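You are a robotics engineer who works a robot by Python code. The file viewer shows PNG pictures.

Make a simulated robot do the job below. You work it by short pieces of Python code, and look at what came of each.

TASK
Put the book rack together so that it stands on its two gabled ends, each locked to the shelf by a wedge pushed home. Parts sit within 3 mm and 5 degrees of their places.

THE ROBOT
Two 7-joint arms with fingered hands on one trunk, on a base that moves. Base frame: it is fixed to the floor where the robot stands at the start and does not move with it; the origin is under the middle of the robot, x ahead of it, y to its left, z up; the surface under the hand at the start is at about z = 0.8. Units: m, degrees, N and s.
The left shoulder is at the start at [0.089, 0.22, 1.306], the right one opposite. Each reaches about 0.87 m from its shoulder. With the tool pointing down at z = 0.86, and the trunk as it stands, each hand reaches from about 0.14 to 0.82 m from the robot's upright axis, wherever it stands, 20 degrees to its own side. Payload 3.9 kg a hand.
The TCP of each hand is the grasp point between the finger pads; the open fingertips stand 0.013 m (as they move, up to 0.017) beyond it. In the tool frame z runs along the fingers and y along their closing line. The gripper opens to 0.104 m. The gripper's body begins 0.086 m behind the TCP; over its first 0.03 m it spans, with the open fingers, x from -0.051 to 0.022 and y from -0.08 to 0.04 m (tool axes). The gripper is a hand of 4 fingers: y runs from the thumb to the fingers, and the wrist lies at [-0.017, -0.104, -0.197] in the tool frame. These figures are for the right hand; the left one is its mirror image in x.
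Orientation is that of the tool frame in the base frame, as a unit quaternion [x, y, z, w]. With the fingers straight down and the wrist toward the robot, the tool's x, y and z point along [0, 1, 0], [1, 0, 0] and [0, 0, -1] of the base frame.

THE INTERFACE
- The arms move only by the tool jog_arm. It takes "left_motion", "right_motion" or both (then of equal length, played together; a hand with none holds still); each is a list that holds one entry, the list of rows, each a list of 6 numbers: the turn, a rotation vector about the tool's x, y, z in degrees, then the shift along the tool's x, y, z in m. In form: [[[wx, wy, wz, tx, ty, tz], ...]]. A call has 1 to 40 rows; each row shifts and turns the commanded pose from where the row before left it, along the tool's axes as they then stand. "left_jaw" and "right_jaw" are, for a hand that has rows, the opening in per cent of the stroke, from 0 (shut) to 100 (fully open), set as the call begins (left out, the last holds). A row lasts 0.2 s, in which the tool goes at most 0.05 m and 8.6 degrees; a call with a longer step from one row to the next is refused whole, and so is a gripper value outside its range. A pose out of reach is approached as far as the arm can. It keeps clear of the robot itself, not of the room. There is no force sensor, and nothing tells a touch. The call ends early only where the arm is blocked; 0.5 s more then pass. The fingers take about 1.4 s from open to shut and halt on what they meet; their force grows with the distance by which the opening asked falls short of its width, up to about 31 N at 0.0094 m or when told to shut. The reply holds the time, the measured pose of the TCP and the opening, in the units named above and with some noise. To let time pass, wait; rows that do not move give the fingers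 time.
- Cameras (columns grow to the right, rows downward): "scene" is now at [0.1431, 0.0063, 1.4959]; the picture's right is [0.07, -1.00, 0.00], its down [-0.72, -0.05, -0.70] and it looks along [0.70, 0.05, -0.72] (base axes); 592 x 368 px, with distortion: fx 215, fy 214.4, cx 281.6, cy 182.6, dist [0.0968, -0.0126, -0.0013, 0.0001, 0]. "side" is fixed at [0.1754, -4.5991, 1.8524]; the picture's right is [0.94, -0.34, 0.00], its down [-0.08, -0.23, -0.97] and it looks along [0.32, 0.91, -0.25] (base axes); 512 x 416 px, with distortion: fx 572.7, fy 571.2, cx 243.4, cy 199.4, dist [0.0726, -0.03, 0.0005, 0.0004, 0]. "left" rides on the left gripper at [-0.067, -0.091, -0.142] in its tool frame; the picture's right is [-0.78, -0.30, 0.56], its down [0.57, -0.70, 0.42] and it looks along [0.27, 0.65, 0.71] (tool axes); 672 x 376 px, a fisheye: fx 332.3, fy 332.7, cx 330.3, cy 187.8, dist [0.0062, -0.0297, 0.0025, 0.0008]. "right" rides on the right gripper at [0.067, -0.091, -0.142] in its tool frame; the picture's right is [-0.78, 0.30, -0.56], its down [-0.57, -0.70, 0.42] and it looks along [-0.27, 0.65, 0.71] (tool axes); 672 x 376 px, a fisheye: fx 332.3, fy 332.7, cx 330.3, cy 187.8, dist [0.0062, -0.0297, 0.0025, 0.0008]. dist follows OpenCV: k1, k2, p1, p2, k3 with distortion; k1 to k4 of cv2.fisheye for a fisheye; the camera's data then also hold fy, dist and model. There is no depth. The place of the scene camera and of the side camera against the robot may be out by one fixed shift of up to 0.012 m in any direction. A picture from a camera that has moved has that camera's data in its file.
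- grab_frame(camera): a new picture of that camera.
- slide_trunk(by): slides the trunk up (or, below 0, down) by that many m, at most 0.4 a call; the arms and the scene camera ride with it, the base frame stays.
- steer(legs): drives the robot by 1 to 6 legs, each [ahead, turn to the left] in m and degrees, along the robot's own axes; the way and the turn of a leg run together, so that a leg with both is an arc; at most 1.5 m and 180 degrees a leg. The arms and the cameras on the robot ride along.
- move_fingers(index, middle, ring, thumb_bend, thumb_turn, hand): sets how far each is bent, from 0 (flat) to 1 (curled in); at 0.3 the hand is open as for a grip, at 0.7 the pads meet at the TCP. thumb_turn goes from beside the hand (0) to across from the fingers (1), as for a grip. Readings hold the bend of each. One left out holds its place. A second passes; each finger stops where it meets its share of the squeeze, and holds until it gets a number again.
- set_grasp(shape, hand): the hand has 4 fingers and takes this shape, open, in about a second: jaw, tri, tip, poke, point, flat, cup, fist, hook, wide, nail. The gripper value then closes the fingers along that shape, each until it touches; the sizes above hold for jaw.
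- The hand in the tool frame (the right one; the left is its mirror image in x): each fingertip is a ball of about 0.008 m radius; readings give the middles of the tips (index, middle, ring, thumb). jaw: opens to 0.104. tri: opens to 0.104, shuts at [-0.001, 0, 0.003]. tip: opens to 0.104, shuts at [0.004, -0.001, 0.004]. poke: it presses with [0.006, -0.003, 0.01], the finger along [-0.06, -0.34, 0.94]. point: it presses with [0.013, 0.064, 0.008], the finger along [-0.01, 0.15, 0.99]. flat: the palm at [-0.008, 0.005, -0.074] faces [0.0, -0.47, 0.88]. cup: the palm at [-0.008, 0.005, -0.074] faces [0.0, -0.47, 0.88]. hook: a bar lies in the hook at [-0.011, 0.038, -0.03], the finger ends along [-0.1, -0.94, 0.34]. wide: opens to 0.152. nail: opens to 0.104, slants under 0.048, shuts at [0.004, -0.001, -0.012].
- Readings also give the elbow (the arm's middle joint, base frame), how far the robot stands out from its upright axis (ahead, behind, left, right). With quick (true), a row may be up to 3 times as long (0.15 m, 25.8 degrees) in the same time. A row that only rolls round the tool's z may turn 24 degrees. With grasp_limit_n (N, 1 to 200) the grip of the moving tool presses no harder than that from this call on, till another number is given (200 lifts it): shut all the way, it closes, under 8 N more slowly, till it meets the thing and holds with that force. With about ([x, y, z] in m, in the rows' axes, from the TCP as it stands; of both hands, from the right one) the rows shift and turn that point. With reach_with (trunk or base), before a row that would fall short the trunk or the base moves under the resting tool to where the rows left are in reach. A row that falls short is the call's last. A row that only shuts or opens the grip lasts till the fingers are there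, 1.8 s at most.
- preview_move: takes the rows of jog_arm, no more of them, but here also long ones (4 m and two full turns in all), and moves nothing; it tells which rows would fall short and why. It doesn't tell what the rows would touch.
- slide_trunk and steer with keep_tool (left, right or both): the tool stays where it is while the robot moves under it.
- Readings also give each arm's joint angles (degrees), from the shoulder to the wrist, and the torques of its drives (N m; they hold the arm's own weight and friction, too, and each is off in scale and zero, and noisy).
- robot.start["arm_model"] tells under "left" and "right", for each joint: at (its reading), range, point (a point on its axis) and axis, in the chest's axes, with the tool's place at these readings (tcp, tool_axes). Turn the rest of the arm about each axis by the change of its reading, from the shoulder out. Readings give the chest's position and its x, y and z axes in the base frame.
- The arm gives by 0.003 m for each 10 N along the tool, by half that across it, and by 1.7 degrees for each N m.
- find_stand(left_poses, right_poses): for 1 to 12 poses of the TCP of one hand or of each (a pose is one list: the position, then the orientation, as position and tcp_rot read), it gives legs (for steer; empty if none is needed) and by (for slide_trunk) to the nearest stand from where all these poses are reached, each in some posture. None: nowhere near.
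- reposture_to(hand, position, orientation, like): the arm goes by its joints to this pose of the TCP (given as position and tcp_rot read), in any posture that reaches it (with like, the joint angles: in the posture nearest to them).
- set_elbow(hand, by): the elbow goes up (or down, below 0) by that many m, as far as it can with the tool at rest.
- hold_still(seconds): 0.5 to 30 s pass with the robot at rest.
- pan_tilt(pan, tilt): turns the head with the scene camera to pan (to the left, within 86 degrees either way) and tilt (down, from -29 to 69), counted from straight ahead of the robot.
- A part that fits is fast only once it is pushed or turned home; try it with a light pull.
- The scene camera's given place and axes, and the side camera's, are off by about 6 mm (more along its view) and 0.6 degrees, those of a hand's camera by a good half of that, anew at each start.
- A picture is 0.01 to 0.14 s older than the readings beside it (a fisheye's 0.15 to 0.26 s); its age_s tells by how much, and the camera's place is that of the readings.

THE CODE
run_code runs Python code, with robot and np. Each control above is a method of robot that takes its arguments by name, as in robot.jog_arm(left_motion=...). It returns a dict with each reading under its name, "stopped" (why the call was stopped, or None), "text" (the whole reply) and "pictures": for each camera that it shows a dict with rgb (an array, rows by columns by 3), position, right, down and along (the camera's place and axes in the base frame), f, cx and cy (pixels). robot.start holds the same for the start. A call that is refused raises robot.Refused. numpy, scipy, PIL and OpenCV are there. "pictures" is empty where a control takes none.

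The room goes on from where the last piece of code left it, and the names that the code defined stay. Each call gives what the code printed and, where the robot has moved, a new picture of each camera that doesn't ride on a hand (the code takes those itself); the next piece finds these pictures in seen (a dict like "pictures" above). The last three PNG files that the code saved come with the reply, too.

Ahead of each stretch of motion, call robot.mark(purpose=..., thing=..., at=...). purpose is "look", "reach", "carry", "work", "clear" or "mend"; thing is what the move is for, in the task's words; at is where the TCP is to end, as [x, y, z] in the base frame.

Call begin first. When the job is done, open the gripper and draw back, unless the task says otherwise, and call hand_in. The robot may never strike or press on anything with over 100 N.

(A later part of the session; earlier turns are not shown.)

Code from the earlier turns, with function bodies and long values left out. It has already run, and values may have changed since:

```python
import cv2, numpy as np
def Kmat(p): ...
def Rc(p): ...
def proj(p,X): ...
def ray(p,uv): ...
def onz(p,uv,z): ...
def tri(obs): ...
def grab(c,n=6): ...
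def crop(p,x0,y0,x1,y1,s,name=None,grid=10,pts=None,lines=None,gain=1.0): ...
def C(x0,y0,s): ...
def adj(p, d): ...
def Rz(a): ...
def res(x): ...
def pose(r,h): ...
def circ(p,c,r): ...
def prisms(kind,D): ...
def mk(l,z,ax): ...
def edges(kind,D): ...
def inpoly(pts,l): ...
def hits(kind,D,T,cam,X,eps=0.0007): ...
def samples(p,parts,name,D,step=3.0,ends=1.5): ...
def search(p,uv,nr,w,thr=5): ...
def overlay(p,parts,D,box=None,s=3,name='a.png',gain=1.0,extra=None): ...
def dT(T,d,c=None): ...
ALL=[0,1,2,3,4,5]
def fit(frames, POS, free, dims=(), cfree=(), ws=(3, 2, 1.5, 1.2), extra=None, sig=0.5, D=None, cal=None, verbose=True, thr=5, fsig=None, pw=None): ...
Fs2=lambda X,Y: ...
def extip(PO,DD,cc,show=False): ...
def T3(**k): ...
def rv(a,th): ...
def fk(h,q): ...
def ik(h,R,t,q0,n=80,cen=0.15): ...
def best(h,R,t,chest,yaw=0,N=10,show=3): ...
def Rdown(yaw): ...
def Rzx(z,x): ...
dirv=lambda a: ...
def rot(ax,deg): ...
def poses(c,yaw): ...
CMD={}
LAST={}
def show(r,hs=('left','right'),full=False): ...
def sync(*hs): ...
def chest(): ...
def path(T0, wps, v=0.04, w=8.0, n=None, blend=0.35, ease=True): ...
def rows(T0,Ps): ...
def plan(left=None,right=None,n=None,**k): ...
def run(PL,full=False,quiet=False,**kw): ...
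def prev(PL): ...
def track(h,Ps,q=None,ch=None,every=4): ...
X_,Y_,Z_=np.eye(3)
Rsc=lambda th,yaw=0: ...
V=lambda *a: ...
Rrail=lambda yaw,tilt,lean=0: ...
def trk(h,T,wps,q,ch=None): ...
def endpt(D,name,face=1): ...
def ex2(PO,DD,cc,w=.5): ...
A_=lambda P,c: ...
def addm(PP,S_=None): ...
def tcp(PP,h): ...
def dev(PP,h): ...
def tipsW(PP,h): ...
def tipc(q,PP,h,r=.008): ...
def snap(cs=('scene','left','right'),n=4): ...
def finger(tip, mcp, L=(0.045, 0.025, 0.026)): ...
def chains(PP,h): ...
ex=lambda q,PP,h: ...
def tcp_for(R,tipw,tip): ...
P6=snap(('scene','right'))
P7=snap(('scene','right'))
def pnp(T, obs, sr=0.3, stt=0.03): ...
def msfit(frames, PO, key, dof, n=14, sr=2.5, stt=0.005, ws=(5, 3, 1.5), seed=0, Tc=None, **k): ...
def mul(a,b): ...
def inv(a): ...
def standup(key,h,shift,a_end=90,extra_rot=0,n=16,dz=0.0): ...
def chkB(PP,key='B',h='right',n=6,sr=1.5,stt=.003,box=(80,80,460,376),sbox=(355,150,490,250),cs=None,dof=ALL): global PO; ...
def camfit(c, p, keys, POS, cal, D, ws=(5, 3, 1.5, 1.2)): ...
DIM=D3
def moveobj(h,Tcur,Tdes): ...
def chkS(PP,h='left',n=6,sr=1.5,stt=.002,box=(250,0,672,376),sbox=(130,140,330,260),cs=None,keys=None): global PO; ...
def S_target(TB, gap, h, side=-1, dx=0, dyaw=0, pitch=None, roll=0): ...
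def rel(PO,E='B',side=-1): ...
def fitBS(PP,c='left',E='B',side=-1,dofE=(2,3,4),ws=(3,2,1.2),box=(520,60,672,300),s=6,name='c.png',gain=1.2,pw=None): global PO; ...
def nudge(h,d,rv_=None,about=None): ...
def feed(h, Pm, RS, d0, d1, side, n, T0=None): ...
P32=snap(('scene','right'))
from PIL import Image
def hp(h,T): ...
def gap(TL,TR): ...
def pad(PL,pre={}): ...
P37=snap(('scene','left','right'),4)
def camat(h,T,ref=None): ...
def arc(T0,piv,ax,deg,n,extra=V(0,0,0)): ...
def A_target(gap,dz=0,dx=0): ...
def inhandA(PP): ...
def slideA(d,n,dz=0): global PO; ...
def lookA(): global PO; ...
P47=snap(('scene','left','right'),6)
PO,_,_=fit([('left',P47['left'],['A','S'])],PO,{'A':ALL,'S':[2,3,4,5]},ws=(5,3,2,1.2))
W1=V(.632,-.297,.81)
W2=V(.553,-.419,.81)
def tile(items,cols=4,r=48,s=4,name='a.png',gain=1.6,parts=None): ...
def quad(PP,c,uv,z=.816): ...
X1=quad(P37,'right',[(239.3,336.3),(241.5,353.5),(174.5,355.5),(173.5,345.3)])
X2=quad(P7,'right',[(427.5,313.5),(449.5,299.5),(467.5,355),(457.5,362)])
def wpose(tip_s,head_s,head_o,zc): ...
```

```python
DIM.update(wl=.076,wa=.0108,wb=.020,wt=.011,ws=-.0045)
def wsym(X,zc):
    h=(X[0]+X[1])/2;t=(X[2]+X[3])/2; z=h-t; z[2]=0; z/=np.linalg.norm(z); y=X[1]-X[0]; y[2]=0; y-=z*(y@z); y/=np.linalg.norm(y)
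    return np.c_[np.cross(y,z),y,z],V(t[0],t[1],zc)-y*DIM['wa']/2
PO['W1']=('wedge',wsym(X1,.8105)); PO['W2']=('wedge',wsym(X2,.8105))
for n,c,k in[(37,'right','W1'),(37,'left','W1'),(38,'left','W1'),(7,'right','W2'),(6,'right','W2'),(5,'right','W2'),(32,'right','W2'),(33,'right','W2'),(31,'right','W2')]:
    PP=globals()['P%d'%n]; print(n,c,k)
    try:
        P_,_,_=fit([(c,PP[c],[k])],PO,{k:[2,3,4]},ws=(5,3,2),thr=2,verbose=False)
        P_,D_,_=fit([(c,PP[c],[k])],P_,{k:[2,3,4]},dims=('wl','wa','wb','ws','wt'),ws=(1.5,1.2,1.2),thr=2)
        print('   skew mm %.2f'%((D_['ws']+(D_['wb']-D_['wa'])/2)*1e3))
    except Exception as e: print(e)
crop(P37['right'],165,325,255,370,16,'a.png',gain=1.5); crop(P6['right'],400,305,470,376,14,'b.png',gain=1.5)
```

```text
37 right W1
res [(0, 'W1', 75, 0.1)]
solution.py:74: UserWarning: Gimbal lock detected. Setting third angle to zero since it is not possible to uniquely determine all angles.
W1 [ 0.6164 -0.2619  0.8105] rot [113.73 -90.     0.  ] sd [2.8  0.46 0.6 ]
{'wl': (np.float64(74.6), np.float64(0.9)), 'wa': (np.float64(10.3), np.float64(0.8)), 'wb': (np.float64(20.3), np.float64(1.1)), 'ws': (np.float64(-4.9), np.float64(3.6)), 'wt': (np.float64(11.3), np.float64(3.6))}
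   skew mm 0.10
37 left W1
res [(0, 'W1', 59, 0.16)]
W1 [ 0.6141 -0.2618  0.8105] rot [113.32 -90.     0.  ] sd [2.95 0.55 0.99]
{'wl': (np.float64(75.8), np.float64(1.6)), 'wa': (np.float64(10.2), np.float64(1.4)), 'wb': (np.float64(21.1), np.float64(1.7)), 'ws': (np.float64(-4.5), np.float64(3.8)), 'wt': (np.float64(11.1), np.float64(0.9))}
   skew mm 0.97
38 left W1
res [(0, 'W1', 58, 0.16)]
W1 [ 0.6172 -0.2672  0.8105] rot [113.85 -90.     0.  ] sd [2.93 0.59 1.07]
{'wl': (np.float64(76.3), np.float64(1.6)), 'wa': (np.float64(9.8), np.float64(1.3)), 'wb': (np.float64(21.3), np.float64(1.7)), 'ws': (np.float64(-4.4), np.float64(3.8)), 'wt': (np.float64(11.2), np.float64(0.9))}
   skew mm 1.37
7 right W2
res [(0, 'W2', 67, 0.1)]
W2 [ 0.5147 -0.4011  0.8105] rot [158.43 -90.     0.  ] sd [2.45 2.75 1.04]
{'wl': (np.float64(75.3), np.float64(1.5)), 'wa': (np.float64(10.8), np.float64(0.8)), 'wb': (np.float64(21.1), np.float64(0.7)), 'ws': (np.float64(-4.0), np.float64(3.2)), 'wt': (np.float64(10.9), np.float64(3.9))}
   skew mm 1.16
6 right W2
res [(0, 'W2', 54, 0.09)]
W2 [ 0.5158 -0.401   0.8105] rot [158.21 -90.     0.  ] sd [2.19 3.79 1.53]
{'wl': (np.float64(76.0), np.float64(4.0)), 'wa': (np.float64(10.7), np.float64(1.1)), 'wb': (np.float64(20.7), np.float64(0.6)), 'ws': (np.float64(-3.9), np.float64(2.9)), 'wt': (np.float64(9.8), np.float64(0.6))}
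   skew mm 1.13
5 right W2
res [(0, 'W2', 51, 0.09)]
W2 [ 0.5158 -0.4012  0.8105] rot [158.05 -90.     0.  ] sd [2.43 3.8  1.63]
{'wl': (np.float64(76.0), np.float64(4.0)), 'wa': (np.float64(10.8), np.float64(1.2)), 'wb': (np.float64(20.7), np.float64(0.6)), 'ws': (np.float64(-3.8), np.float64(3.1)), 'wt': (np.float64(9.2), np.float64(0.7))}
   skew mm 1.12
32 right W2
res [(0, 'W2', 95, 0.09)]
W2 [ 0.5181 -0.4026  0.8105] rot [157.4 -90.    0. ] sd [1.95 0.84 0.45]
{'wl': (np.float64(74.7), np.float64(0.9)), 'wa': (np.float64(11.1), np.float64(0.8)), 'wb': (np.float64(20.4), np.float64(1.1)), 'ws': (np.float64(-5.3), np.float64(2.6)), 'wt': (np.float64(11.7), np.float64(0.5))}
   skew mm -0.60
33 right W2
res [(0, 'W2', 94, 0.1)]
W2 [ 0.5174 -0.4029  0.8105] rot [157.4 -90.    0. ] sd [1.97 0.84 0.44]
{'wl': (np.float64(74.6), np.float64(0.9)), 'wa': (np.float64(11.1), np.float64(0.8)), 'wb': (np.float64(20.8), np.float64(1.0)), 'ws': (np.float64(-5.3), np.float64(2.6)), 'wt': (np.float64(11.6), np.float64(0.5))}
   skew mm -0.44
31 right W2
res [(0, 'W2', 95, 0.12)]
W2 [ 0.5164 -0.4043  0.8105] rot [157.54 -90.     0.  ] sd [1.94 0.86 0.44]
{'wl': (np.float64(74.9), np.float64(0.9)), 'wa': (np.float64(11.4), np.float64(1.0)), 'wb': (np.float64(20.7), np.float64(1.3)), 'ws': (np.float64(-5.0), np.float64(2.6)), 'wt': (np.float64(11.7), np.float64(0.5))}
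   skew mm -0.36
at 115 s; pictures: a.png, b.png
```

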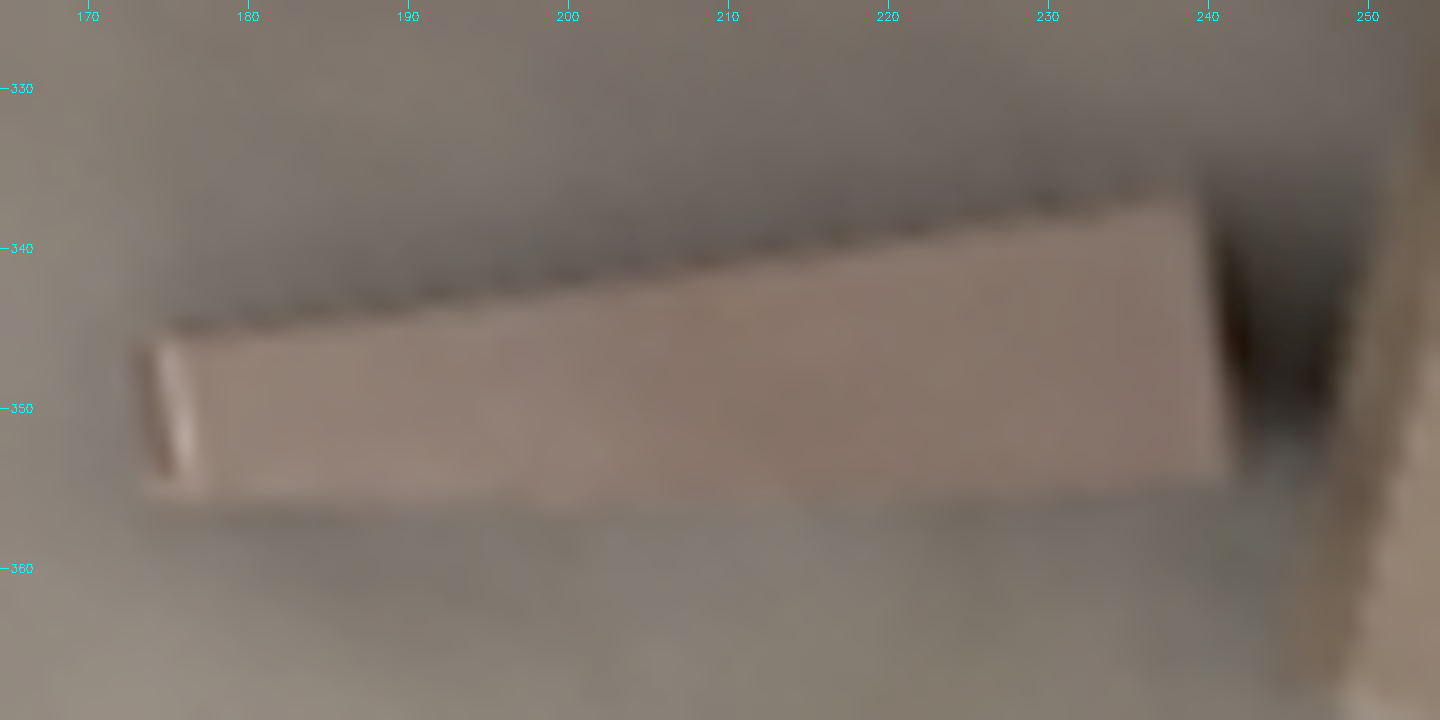

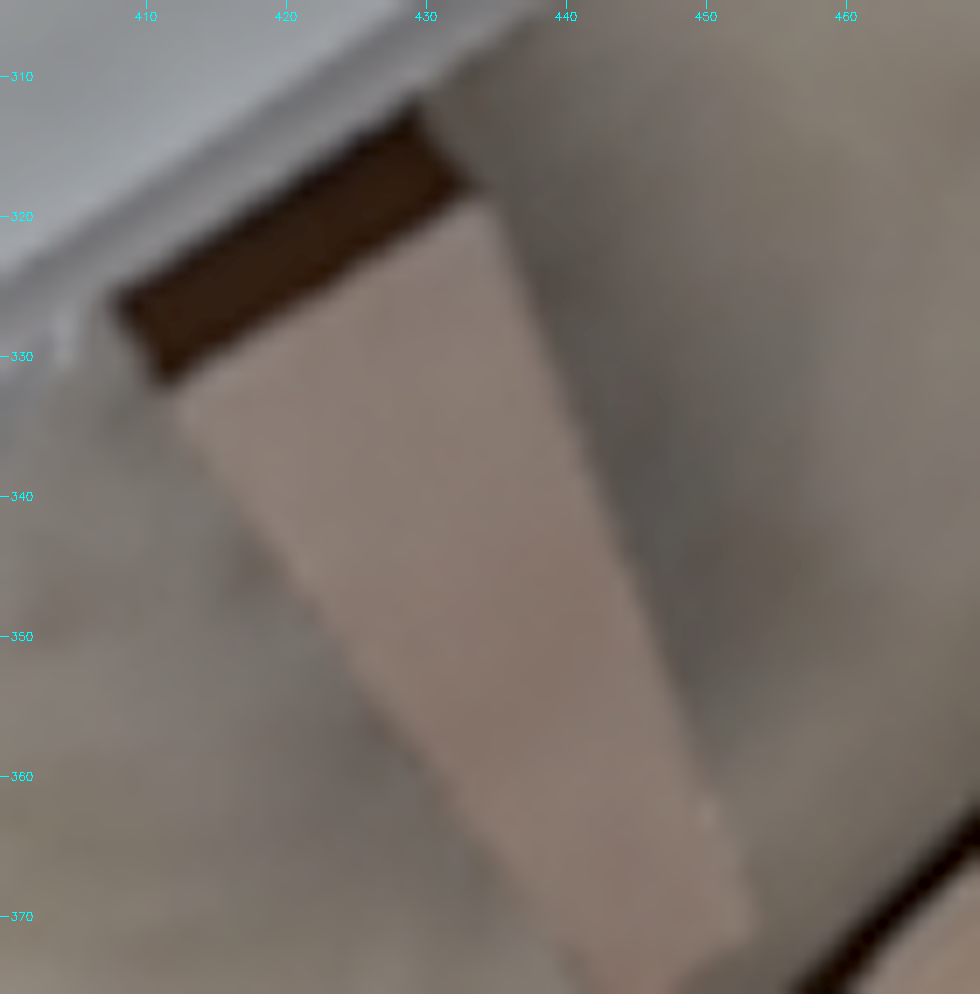

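```python
_pr0=prisms
def prisms(kind,D):
    if kind=='wedge':
        o=[(-D['wa']/2,0),(D['wa']/2,0),(D['wb']/2+D['ws'],D['wl']),(-D['wb']/2+D['ws'],D['wl'])]
        return [([o],-D['wt']/2,D['wt']/2,(1,2,0))]
    return _pr0(kind,D)
DIM.update(wl=.075,wa=.0108,wb=.0206,wt=.0113,ws=0.)
def wflat(tip,yaw,z=.8105):
    zz=V(np.cos(np.radians(yaw)),np.sin(np.radians(yaw)),0); return np.c_[Z_,np.cross(zz,Z_),zz],V(tip[0],tip[1],z)
PO['W1']=('wedge',wflat((.6115,-.264),-66.4)); PO['W2']=('wedge',wflat((.5145,-.407),-22.3))
import warnings; warnings.filterwarnings('ignore')
RGr=np.array([[0,0,1],[0,1,0],[-1,0,0.]]).T      # right giver's tool axes in the wedge frame
RGl=np.array([[0,0,-1],[0,-1,0],[-1,0,0.]]).T
qR=np.radians(LAST['right_joint angles']); qL=np.radians(LAST['left_joint angles'])
TW=PO['W2'][1]; Tp=(TW[0]@RGr,TW[0]@V(.005,0,.024)+TW[1]); print(Tp[1],np.abs(Tp[0]-Rdown(-112.3)).max())
Wr=[(CMD['right'][0],CMD['right'][1]+V(0,-.02,.12)),(Rdown(-35),V(.62,.03,1.05)),(Rdown(-100),V(.56,-.33,.98)),(Tp[0],Tp[1]+V(0,0,.06)),Tp]
qp=trk('right',CMD['right'],Wr,qR); prev(plan(right=Wr))
best('right',Tp[0],Tp[1],chest()[1])
TW=PO['W1'][1]; Tq=(TW[0]@RGl,TW[0]@V(.005,0,.024)+TW[1]); print(Tq[1],np.abs(Tq[0]-Rdown(23.6)).max()); best('left',Tq[0],Tq[1],chest()[1])
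```

```text
[ 0.5367 -0.4161  0.8155] 5.551115123125783e-17
      e0.000 m40 [ 99.  27. -91.  96.  74. -59. 107.] elb [ 0.47 -0.22  1.26] wr [0.58 0.1  1.19]
      e0.000 m26 [114.  37. -97. 112.  82. -89. 131.] elb [ 0.44 -0.25  1.35] wr [0.52 0.08 1.25]
      e0.000 m10 [ 111.   81. -120.  128.   87.  -95.  162.] elb [ 0.33 -0.44  1.33] wr [ 0.56 -0.22  1.18]
      e0.000 m7 [  78.   87. -104.  121.   73.  -93.  165.] elb [ 0.3  -0.48  1.25] wr [ 0.56 -0.31  1.07]
      e0.000 m6 [ 54.  81. -85. 115.  64. -94. 165.] elb [ 0.31 -0.48  1.19] wr [ 0.56 -0.31  1.01]
every row is in reach
right fingertips at the last pose, as now bent (base frame): [[0.536, -0.441, 0.812], [0.518, -0.434, 0.812], [0.498, -0.427, 0.815], [0.547, -0.392, 0.813]]
   m28 [  71.   79.  -98.   94. -108.   87.  -32.] elb [ 0.33 -0.47  1.22] wr [ 0.56 -0.31  1.01]
   m11 [  15.  -11.   21.   94.  -53. -104.   85.] elb [ 0.26 -0.17  0.92] wr [ 0.56 -0.31  1.01]
   m10 [  14.  -12.   32.  112.  124.  105. -115.] elb [ 0.25 -0.18  0.92] wr [ 0.56 -0.31  1.01]
[ 0.6211 -0.286   0.8155] 5.551115123125783e-17
   none
at 115 s; pictures: scene, side
```

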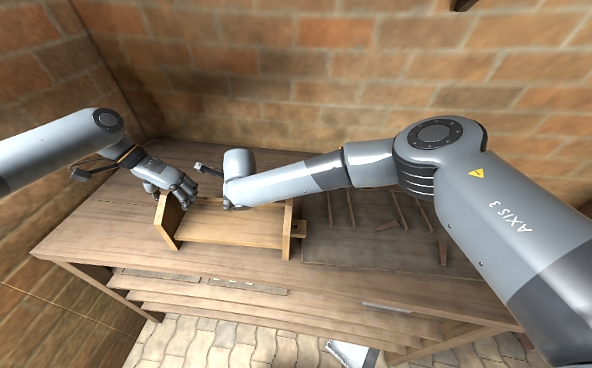

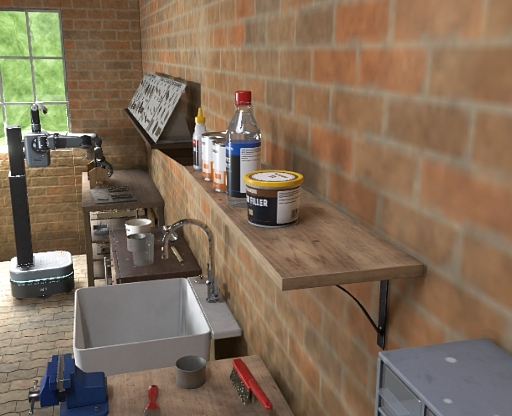

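```python
AL=10
def HO(pos,yaw,pitch,giver='right',zg=.024,zr=.065,al=AL):
    # wedge upright (pitch 0) or with its head leaning forward; pos = pinch point of the receiver
    s=1 if giver=='right' else -1
    B=Rz(np.radians(yaw))@rot(Y_,pitch)
    RW=B@np.c_[-X_,-Y_,Z_]; tW=np.array(pos)-RW@V(0,0,zr)
    RG=RW@(RGr if s==1 else RGl); TG=(RG,RW@V(.002,0,zg)+tW-RG@V(s*.004,0,-.010))
    RR=B@rot(X_,-s*al)@Rdown(0); TR=(RR,np.array(pos)-RR@V(-s*.004,-.002,.004))
    return (RW,tW),TG,TR
def trq(h,T,wps,q,ch=None):
    B,c=ch or chest(); mm=999;ee=0
    for R,t in path(T,wps,ease=False):
        q,e,m,P=ik(h,B.T@R,B.T@(t-c),q,14,cen=.1); mm=min(mm,m);ee=max(ee,e)
    return q,ee,m,mm,(P@B.T+c)
res=[]
for y in(-.2,-.1,0):
  for x in(.62,.70):
    for yaw in(0,25):
      for pitch in(0,25):
        TWh,TG,TR=HO((x,y,1.07),yaw,pitch)
        a=trq('right',Tp,[(Tp[0],Tp[1]+V(0,0,.06)),TG],qp)
        b=trq('left',CMD['left'],[(CMD['left'][0],CMD['left'][1]+V(0,0,.12)),TR],qL)
        print(x,y,yaw,pitch,'R e%.3f m%.0f/%.0f'%a[1:4],np.degrees(a[0]).round(0),a[4][5].round(2),'L e%.3f m%.0f/%.0f'%b[1:4],np.degrees(b[0]).round(0))
```

```text
0.62 -0.2 0 0 R e0.000 m6/0 [ -8.   8. -30. 113. -81. -67. 166.] [ 0.43 -0.1   1.01] L e0.000 m26/15 [ 87.  18. -68.  98.  50. -89.  97.]
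0.62 -0.2 0 25 R e0.015 m18/0 [  5.  18. -38. 126. -53. -97. 138.] [ 0.42 -0.1   1.09] L e0.000 m29/25 [ 96.  17. -68.  78.  84. -86.  86.]
0.62 -0.2 25 0 R e0.000 m11/6 [-18.  15. -21. 123. -66. -35. 161.] [ 0.41 -0.18  1.01] L e0.000 m14/11 [  95.   12.  -72.   90.   56. -101.  121.]
0.62 -0.2 25 25 R e0.000 m6/5 [-12.  15. -25. 138. -35. -65. 116.] [ 0.4  -0.19  1.09] L e0.000 m24/21 [ 97.  17. -69.  82.  81. -91. 114.]
0.7 -0.2 0 0 R e0.000 m6/2 [  5.   2. -23.  99. -79. -62. 166.] [ 0.51 -0.1   1.01] L e0.000 m35/24 [ 89.  15. -68.  80.  52. -80.  87.]
0.7 -0.2 0 25 R e0.000 m13/0 [  23.   31.  -42.  115.  -33. -102.  151.] [ 0.5  -0.1   1.09] L e0.000 m27/27 [100.   4. -68.  46.  85. -83.  67.]
0.7 -0.2 25 0 R e0.000 m11/6 [ -2.  16. -20. 110. -60. -37. 161.] [ 0.49 -0.18  1.01] L e0.000 m21/19 [ 94.   7. -70.  71.  52. -94. 108.]
0.7 -0.2 25 25 R e0.000 m17/7 [ 16.  55. -39. 127. -16. -74. 153.] [ 0.48 -0.19  1.09] L e0.000 m28/28 [100.   7. -70.  55.  81. -87.  98.]
0.62 -0.1 0 0 R e0.024 m5/0 [  1.   2. -41. 103. -86. -79. 167.] [0.43 0.   1.01] L e0.000 m25/13 [ 79.  35. -64. 115.  50. -90.  94.]
0.62 -0.1 0 25 R e0.060 m17/0 [  7.  -0. -45. 113. -67. -98. 137.] [0.42 0.   1.09] L e0.000 m28/25 [ 88.  34. -65.  97.  84. -87.  85.]
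0.62 -0.1 25 0 R e0.000 m8/6 [ -9.  13. -37. 117. -74. -50. 164.] [ 0.41 -0.08  1.01] L e0.000 m12/9 [  88.   30.  -71.  111.   56. -103.  121.]
0.62 -0.1 25 25 R e0.000 m12/3 [  9.  29. -47. 132. -39. -87. 139.] [ 0.4  -0.09  1.09] L e0.000 m23/21 [ 89.  35. -66. 101.  81. -92. 114.]
0.7 -0.1 0 0 R e0.014 m3/0 [ 10.  -7. -29.  89. -88. -70. 169.] [0.51 0.   1.01] L e0.000 m33/24 [ 81.  32. -65.  98.  51. -82.  85.]
0.7 -0.1 0 25 R e0.037 m17/0 [ 22.   3. -40. 101. -54. -98. 142.] [0.5  0.   1.09] L e0.000 m30/29 [ 92.  26. -67.  74.  84. -85.  71.]
0.7 -0.1 25 0 R e0.000 m9/6 [  4.   9. -31. 104. -69. -47. 163.] [ 0.49 -0.08  1.01] L e0.000 m18/18 [ 85.  25. -68.  93.  50. -97. 108.]
0.7 -0.1 25 25 R e0.000 m18/6 [ 30.  42. -54. 122. -21. -88. 154.] [ 0.48 -0.09  1.09] L e0.000 m26/26 [ 92.  27. -68.  79.  80. -89. 100.]
0.62 0 0 0 R e0.052 m2/0 [  9. -10. -48.  87. -89. -88. 170.] [0.43 0.1  1.01] L e0.000 m17/11 [ 69.  52. -57. 127.  52. -88.  88.]
0.62 0 0 25 R e0.084 m10/0 [  14.  -13.  -50.   97.  -71. -103.  143.] [0.42 0.1  1.09] L e0.000 m27/25 [ 81.  50. -61. 109.  85. -88.  80.]
0.62 0 25 0 R e0.000 m7/0 [  1.   5. -48. 106. -79. -63. 165.] [0.41 0.02 1.01] L e0.000 m12/8 [  76.   46.  -64.  125.   52. -103.  115.]
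0.62 0 25 25 R e0.010 m20/0 [ 18.  13. -57. 119. -46. -95. 139.] [0.4  0.01 1.09] L e0.000 m22/20 [ 81.  51. -62. 113.  82. -93. 108.]
0.7 0 0 0 R e0.040 m0/0 [ 19. -15. -35.  74. -90. -80. 172.] [0.51 0.1  1.01] L e0.000 m34/23 [ 73.  48. -59. 110.  54. -80.  79.]
0.7 0 0 25 R e0.070 m12/0 [  28.  -11.  -43.   85.  -60. -101.  147.] [0.5  0.1  1.09] L e0.000 m29/29 [ 85.  42. -63.  87.  85. -86.  68.]
0.7 0 25 0 R e0.000 m6/3 [  9.  -3. -37.  93. -78. -53. 166.] [0.49 0.02 1.01] L e0.000 m18/18 [ 77.  41. -63. 108.  49. -97. 104.]
0.7 0 25 25 R e0.000 m17/0 [ 39.  25. -61. 110. -24. -96. 155.] [0.48 0.01 1.09] L e0.000 m25/25 [ 85.  43. -64.  93.  81. -90.  96.]
at 115 s; pictures: none, as the robot has not moved
```

```python
RS,tS=PO['S'][1]
hole=RS@V(0,DIM['L']/2+DIM['ET']+.009,DIM['T'])+tS; print('hole',hole)
Rins=RS@rot(X_,-20)@Rdown(0)
for (x,y,z,yaw,pitch) in[(.68,-.18,1.02,25,12),(.68,-.18,1.02,35,15),(.66,-.15,1.02,35,20),(.68,-.2,1.0,30,20),(.64,-.15,1.02,45,20),(.68,-.15,1.02,45,10)]:
    TWh,TG,TR=HO((x,y,z),yaw,pitch)
    WR=[(Tp[0],Tp[1]+V(0,0,.06)),TG]; WL=[(CMD['left'][0],CMD['left'][1]+V(0,0,.12)),(TR[0],TR[1]+V(0,0,.07)),TR]
    a=trq('right',Tp,WR,qp); b=trq('left',CMD['left'],WL,qL)
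    c=trq('left',TR,[(TR[0],TR[1]+V(0,0,.08)),(Rins,hole+V(0,.02,.22)),(Rins,hole+V(0,0,.015))],b[0])
    print(x,y,z,yaw,pitch,'R e%.3f m%.0f/%.0f'%a[1:4],np.degrees(a[0]).round(0),a[4][3].round(2),a[4][5].round(2),'L e%.3f m%.0f/%.0f'%b[1:4],np.degrees(b[0]).round(0),'ins e%.3f m%.0f/%.0f'%c[1:4],np.degrees(c[0]).round(0),c[4][3].round(2),c[4][5].round(2))
TWh,TG,TR=HO((.68,-.18,1.02),32,15)
prev(plan(right=Wr+[(Tp[0],Tp[1]+V(0,0,.06)),TG],v=.15,w=25,ease=False,blend=0.01))
prev(plan(left=[(CMD['left'][0],CMD['left'][1]+V(0,0,.12)),(TR[0],TR[1]+V(0,0,.07)),TR,(TR[0],TR[1]+V(0,0,.08)),(Rins,hole+V(0,.02,.22)),(Rins,hole+V(0,0,.015))],v=.15,w=25,ease=False,blend=0.01))
```

```text
hole [0.5854 0.3456 0.8615]
0.68 -0.18 1.02 25 12 R e0.000 m13/6 [ -1.  32. -33. 115. -49. -54. 159.] [ 0.18 -0.36  0.94] [ 0.46 -0.17  1.  ] L e0.000 m28/22 [ 93.  14. -76.  78.  66. -87. 112.] ins e0.000 m20/8 [ 43. 105. -80. 124.  63. -10.  55.] [0.2  0.5  1.26] [0.48 0.43 1.06]
0.68 -0.18 1.02 35 15 R e0.000 m16/7 [ -1.  42. -32. 119. -38. -46. 156.] [ 0.18 -0.4   0.96] [ 0.46 -0.21  1.01] L e0.000 m26/20 [ 95.  13. -77.  75.  71. -89. 121.] ins e0.000 m21/7 [ 49. 105. -86. 123.  62.  -9.  56.] [0.21 0.5  1.26] [0.48 0.43 1.06]
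0.66 -0.15 1.02 35 20 R e0.000 m19/7 [  2.  45. -39. 125. -34. -57. 153.] [ 0.19 -0.41  0.97] [ 0.44 -0.18  1.03] L e0.000 m27/21 [ 93.  22. -76.  86.  75. -88. 123.] ins e0.000 m21/8 [ 49. 105. -86. 123.  62.  -9.  56.] [0.21 0.5  1.26] [0.48 0.43 1.06]
0.68 -0.2 1.0 30 20 R e0.000 m15/7 [ -0.  46. -34. 119. -35. -54. 157.] [ 0.18 -0.42  0.98] [ 0.46 -0.21  1.01] L e0.000 m30/24 [ 93.   9. -76.  68.  73. -85. 113.] ins e0.000 m21/8 [ 47. 105. -84. 123.  62. -10.  56.] [0.21 0.5  1.26] [0.48 0.43 1.06]
0.64 -0.15 1.02 45 20 R e0.000 m16/5 [ -9.  41. -29. 128. -27. -41. 138.] [ 0.14 -0.4   0.96] [ 0.43 -0.22  1.03] L e0.000 m24/17 [ 95.  22. -77.  90.  78. -91. 137.] ins e0.000 m21/6 [ 51. 105. -88. 123.  61.  -9.  57.] [0.21 0.5  1.26] [0.48 0.43 1.06]
0.68 -0.15 1.02 45 10 R e0.000 m19/7 [ -4.  35. -28. 114. -40. -29. 153.] [ 0.17 -0.38  0.94] [ 0.47 -0.21  0.99] L e0.000 m21/15 [ 96.  16. -80.  80.  70. -94. 133.] ins e0.000 m21/6 [ 55. 105. -93. 123.  60.  -9.  57.] [0.21 0.5  1.26] [0.48 0.43 1.06]
every row is in reach
right fingertips at the last pose, as now bent (base frame): [[0.696, -0.199, 0.982], [0.692, -0.202, 0.962], [0.685, -0.207, 0.943], [0.667, -0.158, 0.973]]
left hand would fall short: row 2, 3, 4, 5, 6, 7, 8, 9, 10 (row 2: the arm would meet the other arm; short by 0.008 m and 2.0 degrees; another posture of the arm reaches the last pose; with reach_with the robot looks for a place from which the rows are in reach)
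left fingertips at the last pose, as now bent (base frame): [[0.617, 0.334, 0.877], [0.618, 0.354, 0.87], [0.619, 0.375, 0.866], [0.554, 0.346, 0.875]]
at 115 s; pictures: scene, side
```

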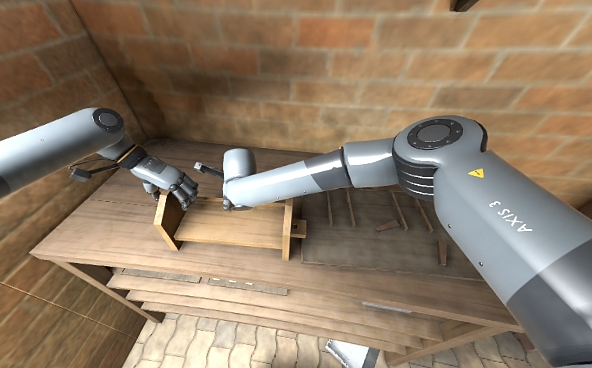

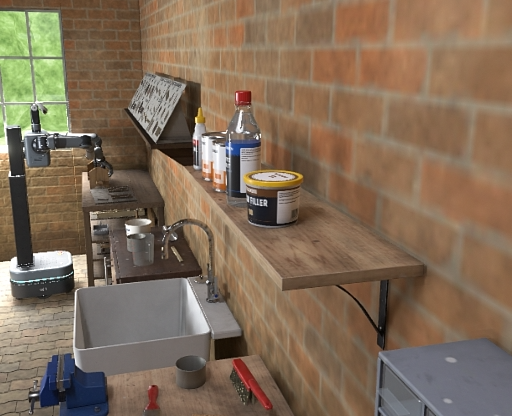

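```python
kw=dict(v=.1,w=18,ease=False,blend=0.01)
pr_=path(CMD['right'],Wr+[(Tp[0],Tp[1]+V(0,0,.06)),TG],**kw)
pl0=path(CMD['left'],[(CMD['left'][0],CMD['left'][1]+V(0,0,.12))],**kw)
pl1=path(pl0[-1],[(TR[0],TR[1]+TWh[0][:,2]*.07),TR],**kw)
pl=pl0+[pl0[-1]]*(len(pr_)-len(pl0)-len(pl1)+3)+pl1
PL=pad({'left':pl,'right':pr_}); print(len(pl),len(pr_)); r=prev(PL); print(r.keys())
```

```text
18 15
every row is in reach
left fingertips at the last pose, as now bent (base frame): [[0.712, -0.168, 1.013], [0.7, -0.151, 1.009], [0.689, -0.132, 1.01], [0.654, -0.191, 1.028]]
right fingertips at the last pose, as now bent (base frame): [[0.696, -0.199, 0.982], [0.692, -0.202, 0.962], [0.685, -0.207, 0.943], [0.667, -0.159, 0.973]]
dict_keys(['stopped', 'text', 'every row is in reach', 'left fingertips at the last pose, as now bent (base frame)', 'right fingertips at the last pose, as now bent (base frame)', 'pictures'])
at 115 s; pictures: scene, side
```

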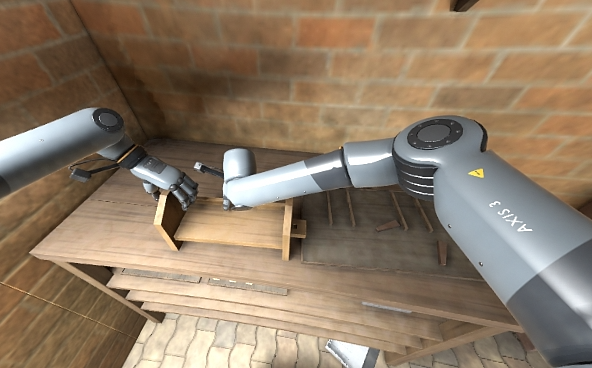

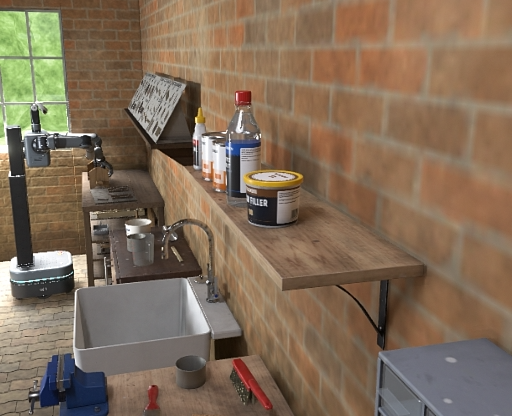

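```python
Wr=[(CMD['right'][0],CMD['right'][1]+V(0,-.025,.15)),(Rdown(-30),V(.62,.02,1.055)),(Rdown(-100),V(.56,-.33,.98)),(Tp[0],Tp[1]+V(0,0,.055))]
Wl=[(CMD['left'][0],CMD['left'][1]+V(0,0,.12)),(Rdown(-35),V(.64,.16,1.09))]
pr_=path(CMD['right'],Wr,v=.042,w=8.2); pl=path(CMD['left'],Wl,v=.025,w=5,blend=.25)
PL=pad({'left':pl,'right':pr_},{'left':2})
print(len(pl),len(pr_),np.array([gap(a,b) for a,b in zip(PL['left'],PL['right'])]).round(3))
print(np.c_[[p[1] for p in PL['left']],[p[1] for p in PL['right']]].round(3)); prev(PL)
```

```text
19 22 [0.035 0.035 0.041 0.048 0.067 0.095 0.109 0.106 0.11  0.121 0.138 0.16  0.186 0.216 0.248 0.262 0.278 0.292 0.303 0.317 0.333 0.341]
[[ 0.585  0.322  0.922  0.639  0.197  0.886]
 [ 0.585  0.322  0.922  0.639  0.192  0.917]
 [ 0.585  0.322  0.93   0.639  0.185  0.957]
 [ 0.585  0.322  0.948  0.639  0.175  0.995]
 [ 0.585  0.322  0.973  0.637  0.155  1.02 ]
 [ 0.585  0.322  0.997  0.633  0.123  1.033]
 [ 0.586  0.322  1.021  0.628  0.087  1.041]
 [ 0.587  0.317  1.038  0.624  0.05   1.047]
 [ 0.591  0.307  1.046  0.618  0.013  1.049]
 [ 0.595  0.294  1.05   0.612 -0.026  1.045]
 [ 0.6    0.28   1.054  0.605 -0.066  1.037]
 [ 0.604  0.267  1.058  0.599 -0.105  1.028]
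 [ 0.608  0.254  1.062  0.592 -0.145  1.02 ]
 [ 0.613  0.241  1.066  0.585 -0.185  1.011]
 [ 0.617  0.227  1.07   0.578 -0.224  1.003]
 [ 0.622  0.214  1.074  0.571 -0.264  0.994]
 [ 0.626  0.201  1.078  0.565 -0.303  0.984]
 [ 0.631  0.188  1.082  0.558 -0.336  0.966]
 [ 0.635  0.175  1.086  0.551 -0.363  0.937]
 [ 0.638  0.165  1.089  0.544 -0.389  0.906]
 [ 0.64   0.16   1.09   0.539 -0.407  0.882]
 [ 0.64   0.16   1.09   0.537 -0.416  0.87 ]]
every row is in reach
left fingertips at the last pose, as now bent (base frame): [[0.661, 0.134, 1.087], [0.673, 0.152, 1.087], [0.685, 0.169, 1.091], [0.615, 0.179, 1.088]]
right fingertips at the last pose, as now bent (base frame): [[0.536, -0.442, 0.866], [0.518, -0.434, 0.866], [0.498, -0.427, 0.87], [0.547, -0.392, 0.867]]
at 115 s; pictures: scene, side
```

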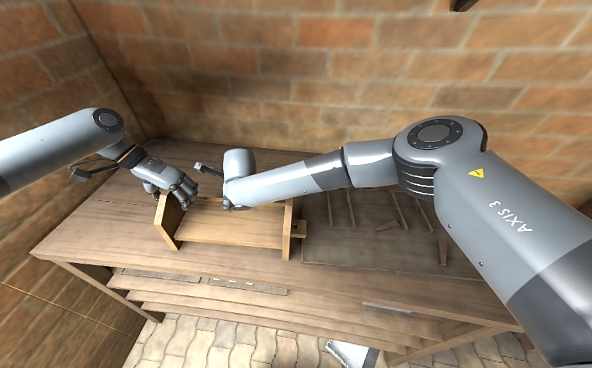

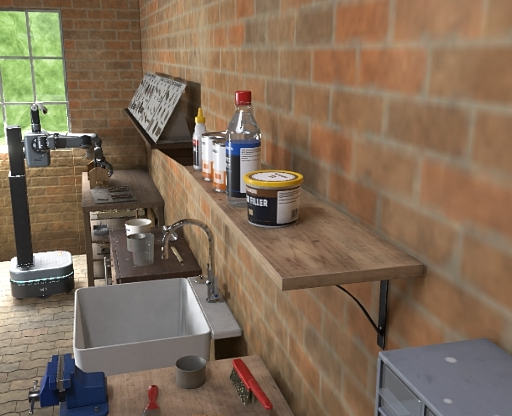

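```python
robot.mark(purpose='reach',thing='wedge',at=list(Tp[1]))
r=run(PL)
r=robot.set_grasp(shape='nail',hand='right'); show(r,['right'],True)
r=robot.set_grasp(shape='tip',hand='left'); show(r,['left'],True)
P48=snap(('scene','left','right'),6)
overlay(A_(P48,'right'),{'W2':PO['W2']},DIM,box=(150,100,520,376),s=4,name='a.png',gain=1.4)
overlay(A_(P48,'left'),PO,DIM,box=(0,0,672,376),s=2,name='b.png',gain=1.2)
crop(P48['scene'],130,80,480,290,4,'c.png',gain=1.2)
```

```text
t 120.1 stopped None
left [0.6422 0.1602 1.0911] w 0.046  dev mm [2.2 0.2 1.1] deg [-0.11  0.2  -0.23] 
   q [56.6, 78.3, -39.3, 124.7, 82.8, -67.3, 25.8] elb [0.3215, 0.4745, 1.2009] bend [0.52, 0.52, 0.52, 0.52, 1.0]
right [ 0.5381 -0.4166  0.8705] w 0.033  dev mm [ 1.4 -0.5  0. ] deg [0.18 0.32 0.04] 
   q [93.4, 84.0, -121.9, 120.5, 77.5, -86.7, 166.1] elb [0.3204, -0.4607, 1.2739] bend [0.57, 0.57, 0.57, 0.58, 1.0]
t 121.0 stopped None
right [ 0.5376 -0.4165  0.8699] w 0.097  dev mm [ 0.9 -0.4 -0.6] deg [0.29 0.29 0.15] 
   q [93.5, 84.0, -121.9, 120.6, 77.5, -86.7, 166.1] elb [0.3204, -0.4607, 1.2739] bend [0.31, 0.92, 0.93, 0.35, 0.98]
   tips [[0.0118, 0.0576, 0.0032], [-0.0108, -0.004, -0.0439], [-0.0304, -0.0068, -0.0515], [0.0, -0.0584, 0.0013]] 
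   tau [12.03, 2.74, 6.98, -0.85, -0.92, -0.63, 0.1]
t 121.9 stopped None
left [0.642  0.1602 1.0911] w 0.0951  dev mm [2.  0.2 1.1] deg [-0.11  0.2  -0.33] 
   q [56.6, 78.3, -39.2, 124.7, 82.9, -67.3, 25.7] elb [0.3215, 0.4745, 1.2009] bend [0.31, 0.92, 0.93, 0.36, 0.97]
   tips [[-0.0117, 0.0565, 0.0029], [0.011, -0.003, -0.0442], [0.0299, -0.0065, -0.0509], [0.0005, -0.0589, 0.0015]] 
   tau [12.69, 6.11, 7.98, -0.32, -1.15, 0.56, -0.25]
at 122 s; pictures: scene, side, a.png, b.png, c.png
```

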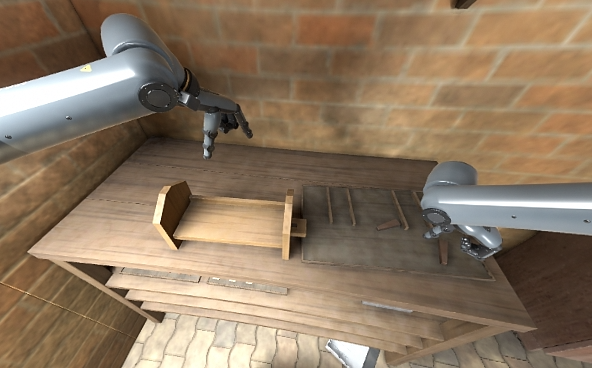

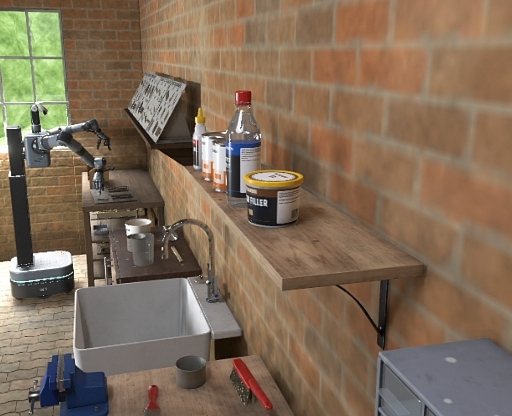

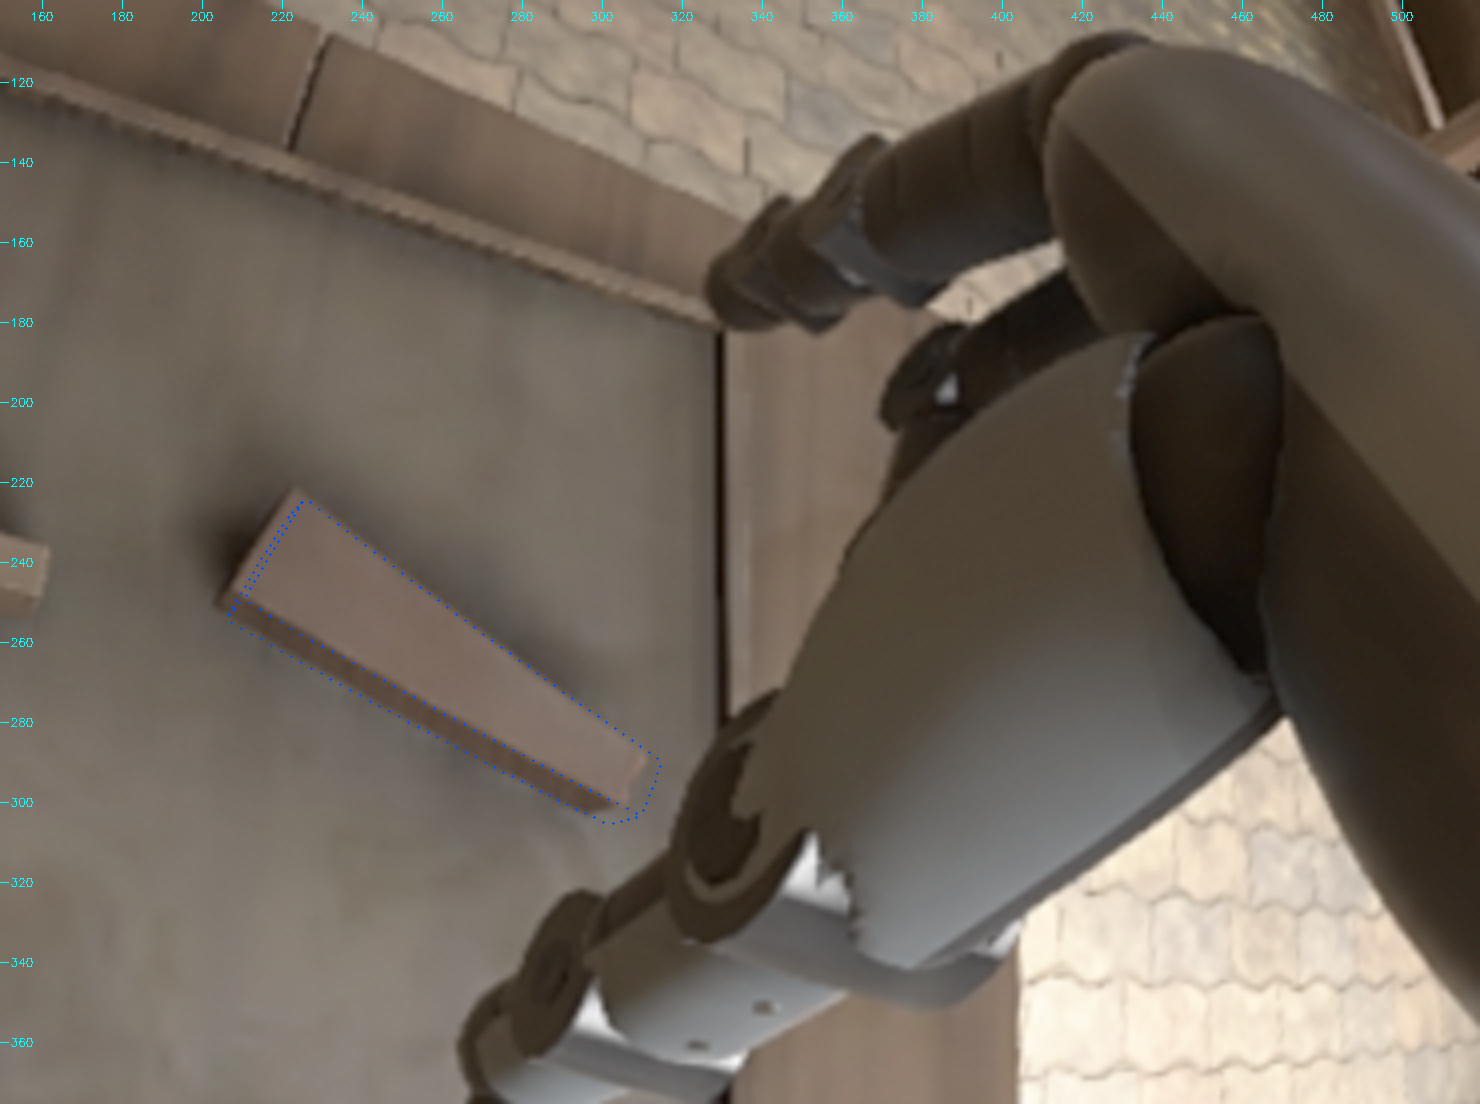

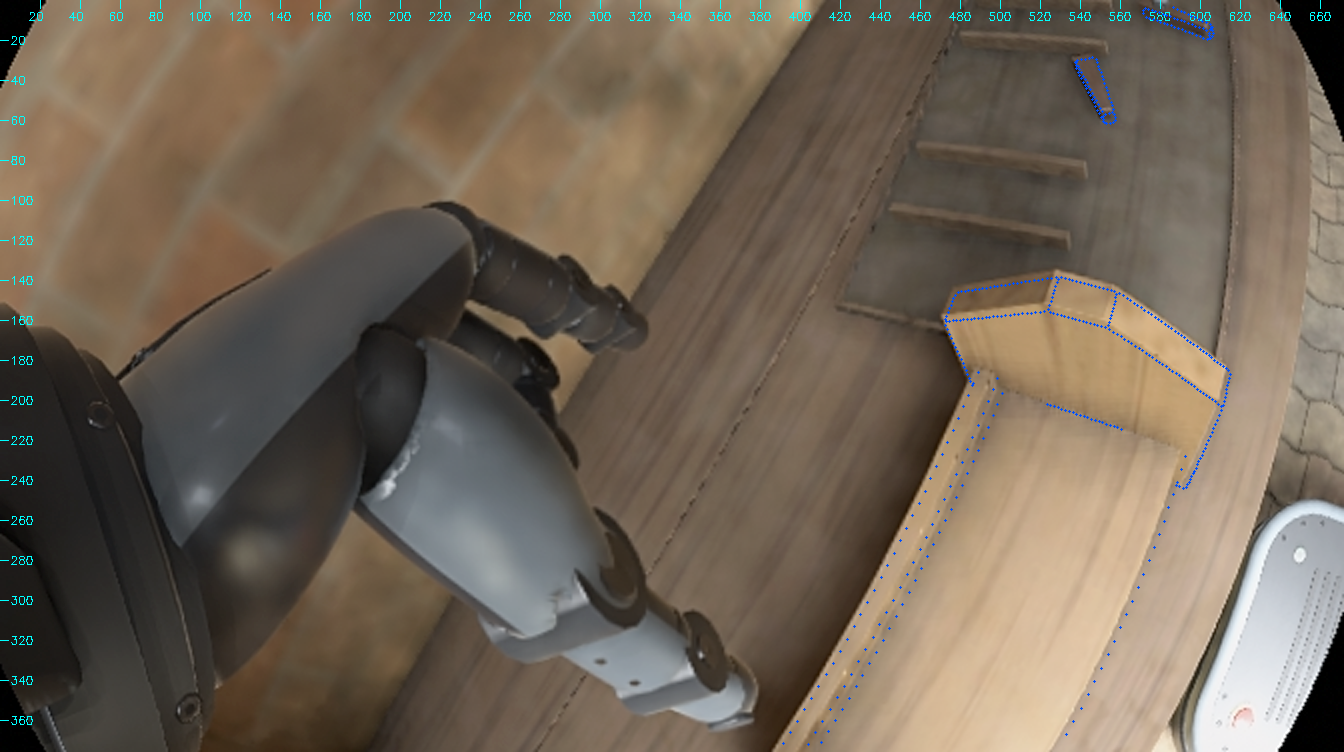

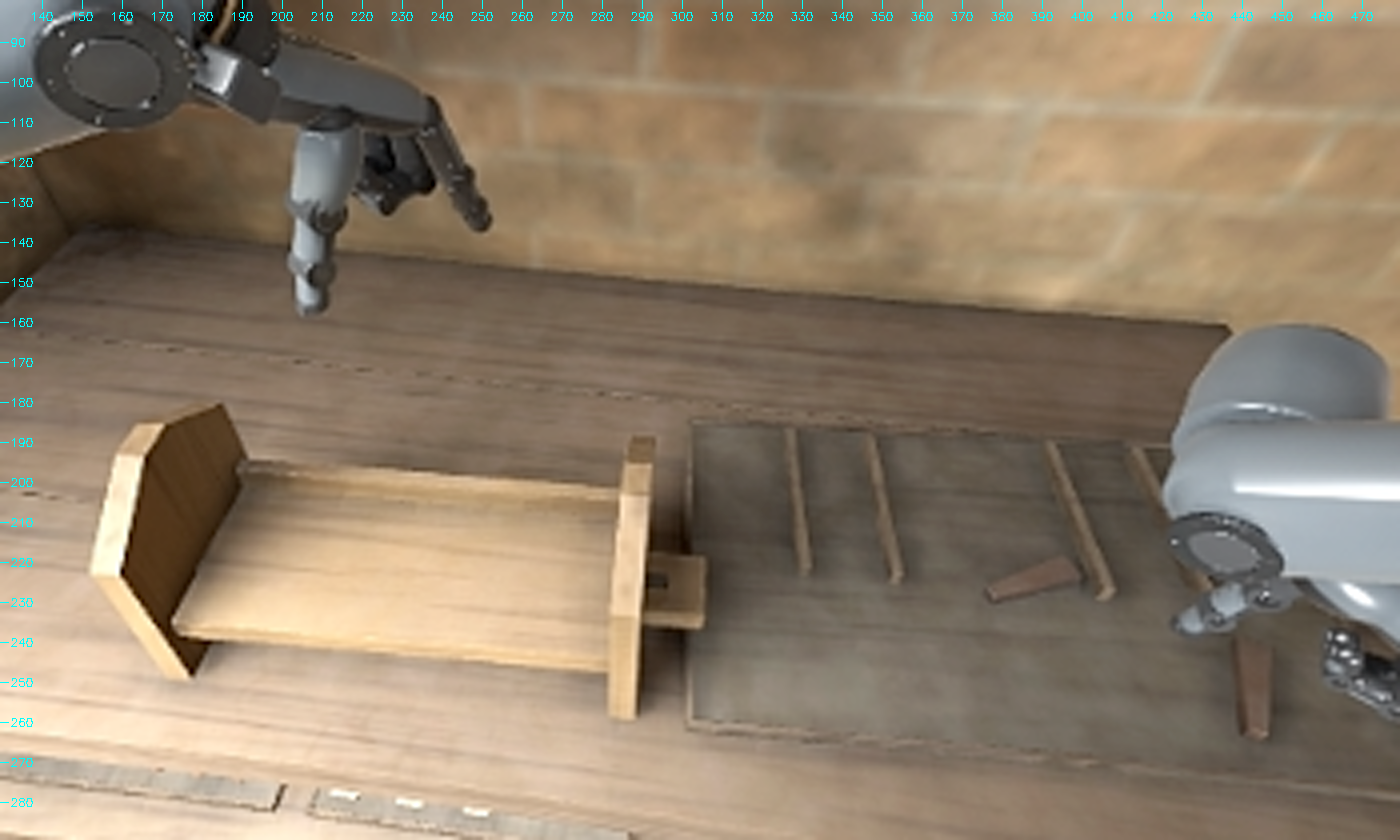

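```python
dev(P48,'right')
PO,_,_=fit([('right',P48['right'],['W2'])],PO,{'W2':[2,3,4]},ws=(6,4,2,1.2),thr=2)
for sk in(-.0049,0,.0049):
    D0=dict(DIM); DIM['ws']=sk
    P_=dict(PO); R,t=PO['W2'][1]; P_['W2']=('wedge',(R@rot(X_,np.degrees(sk/.075)),t))
    P_,D_,_=fit([('right',P48['right'],['W2'])],P_,{'W2':[2,3,4]},dims=('wl','wa','wb','ws','wt'),ws=(2,1.5,1.2,1.2),thr=2,sig=.15)
    DIM.update(D0)
crop(P48['right'],195,212,325,315,11,'a.png',gain=1.5)
overlay(A_(P48,'right'),{'W2':PO['W2']},DIM,box=(195,212,325,315),s=11,name='b.png',gain=1.5); print(np.degrees(np.arctan2(*PO['W2'][1][0][[1,0],2])))
```

```text
right tcp [ 0.5381 -0.4169  0.8697] dev [ 1.4 -0.8 -0.8] [0.26 0.17 0.04]
res [(0, 'W2', 135, 0.13)]
W2 [ 0.5168 -0.4077  0.8105] rot [157.12 -90.     0.  ] sd [0.23 0.22 0.18]
res [(0, 'W2', 135, 0.09)]
W2 [ 0.5176 -0.408   0.8105] rot [154.34 -90.     0.  ] sd [0.95 0.23 0.11]
{'wl': (np.float64(74.2), np.float64(0.3)), 'wa': (np.float64(10.7), np.float64(0.1)), 'wb': (np.float64(20.8), np.float64(0.1)), 'ws': (np.float64(-3.6), np.float64(1.2)), 'wt': (np.float64(11.4), np.float64(0.2))}
res [(0, 'W2', 133, 0.09)]
W2 [ 0.5178 -0.4081  0.8105] rot [156.17 -90.     0.  ] sd [0.76 0.29 0.13]
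{'wl': (np.float64(74.2), np.float64(0.3)), 'wa': (np.float64(10.7), np.float64(0.1)), 'wb': (np.float64(20.7), np.float64(0.1)), 'ws': (np.float64(-1.2), np.float64(1.0)), 'wt': (np.float64(11.4), np.float64(0.2))}
res [(0, 'W2', 130, 0.08)]
W2 [ 0.5176 -0.408   0.8105] rot [158. -90.   0.] sd [0.77 0.35 0.16]
{'wl': (np.float64(73.8), np.float64(0.4)), 'wa': (np.float64(10.7), np.float64(0.1)), 'wb': (np.float64(20.6), np.float64(0.1)), 'ws': (np.float64(1.2), np.float64(1.0)), 'wt': (np.float64(11.4), np.float64(0.2))}
-22.878966273507217
at 122 s; pictures: a.png, b.png
```

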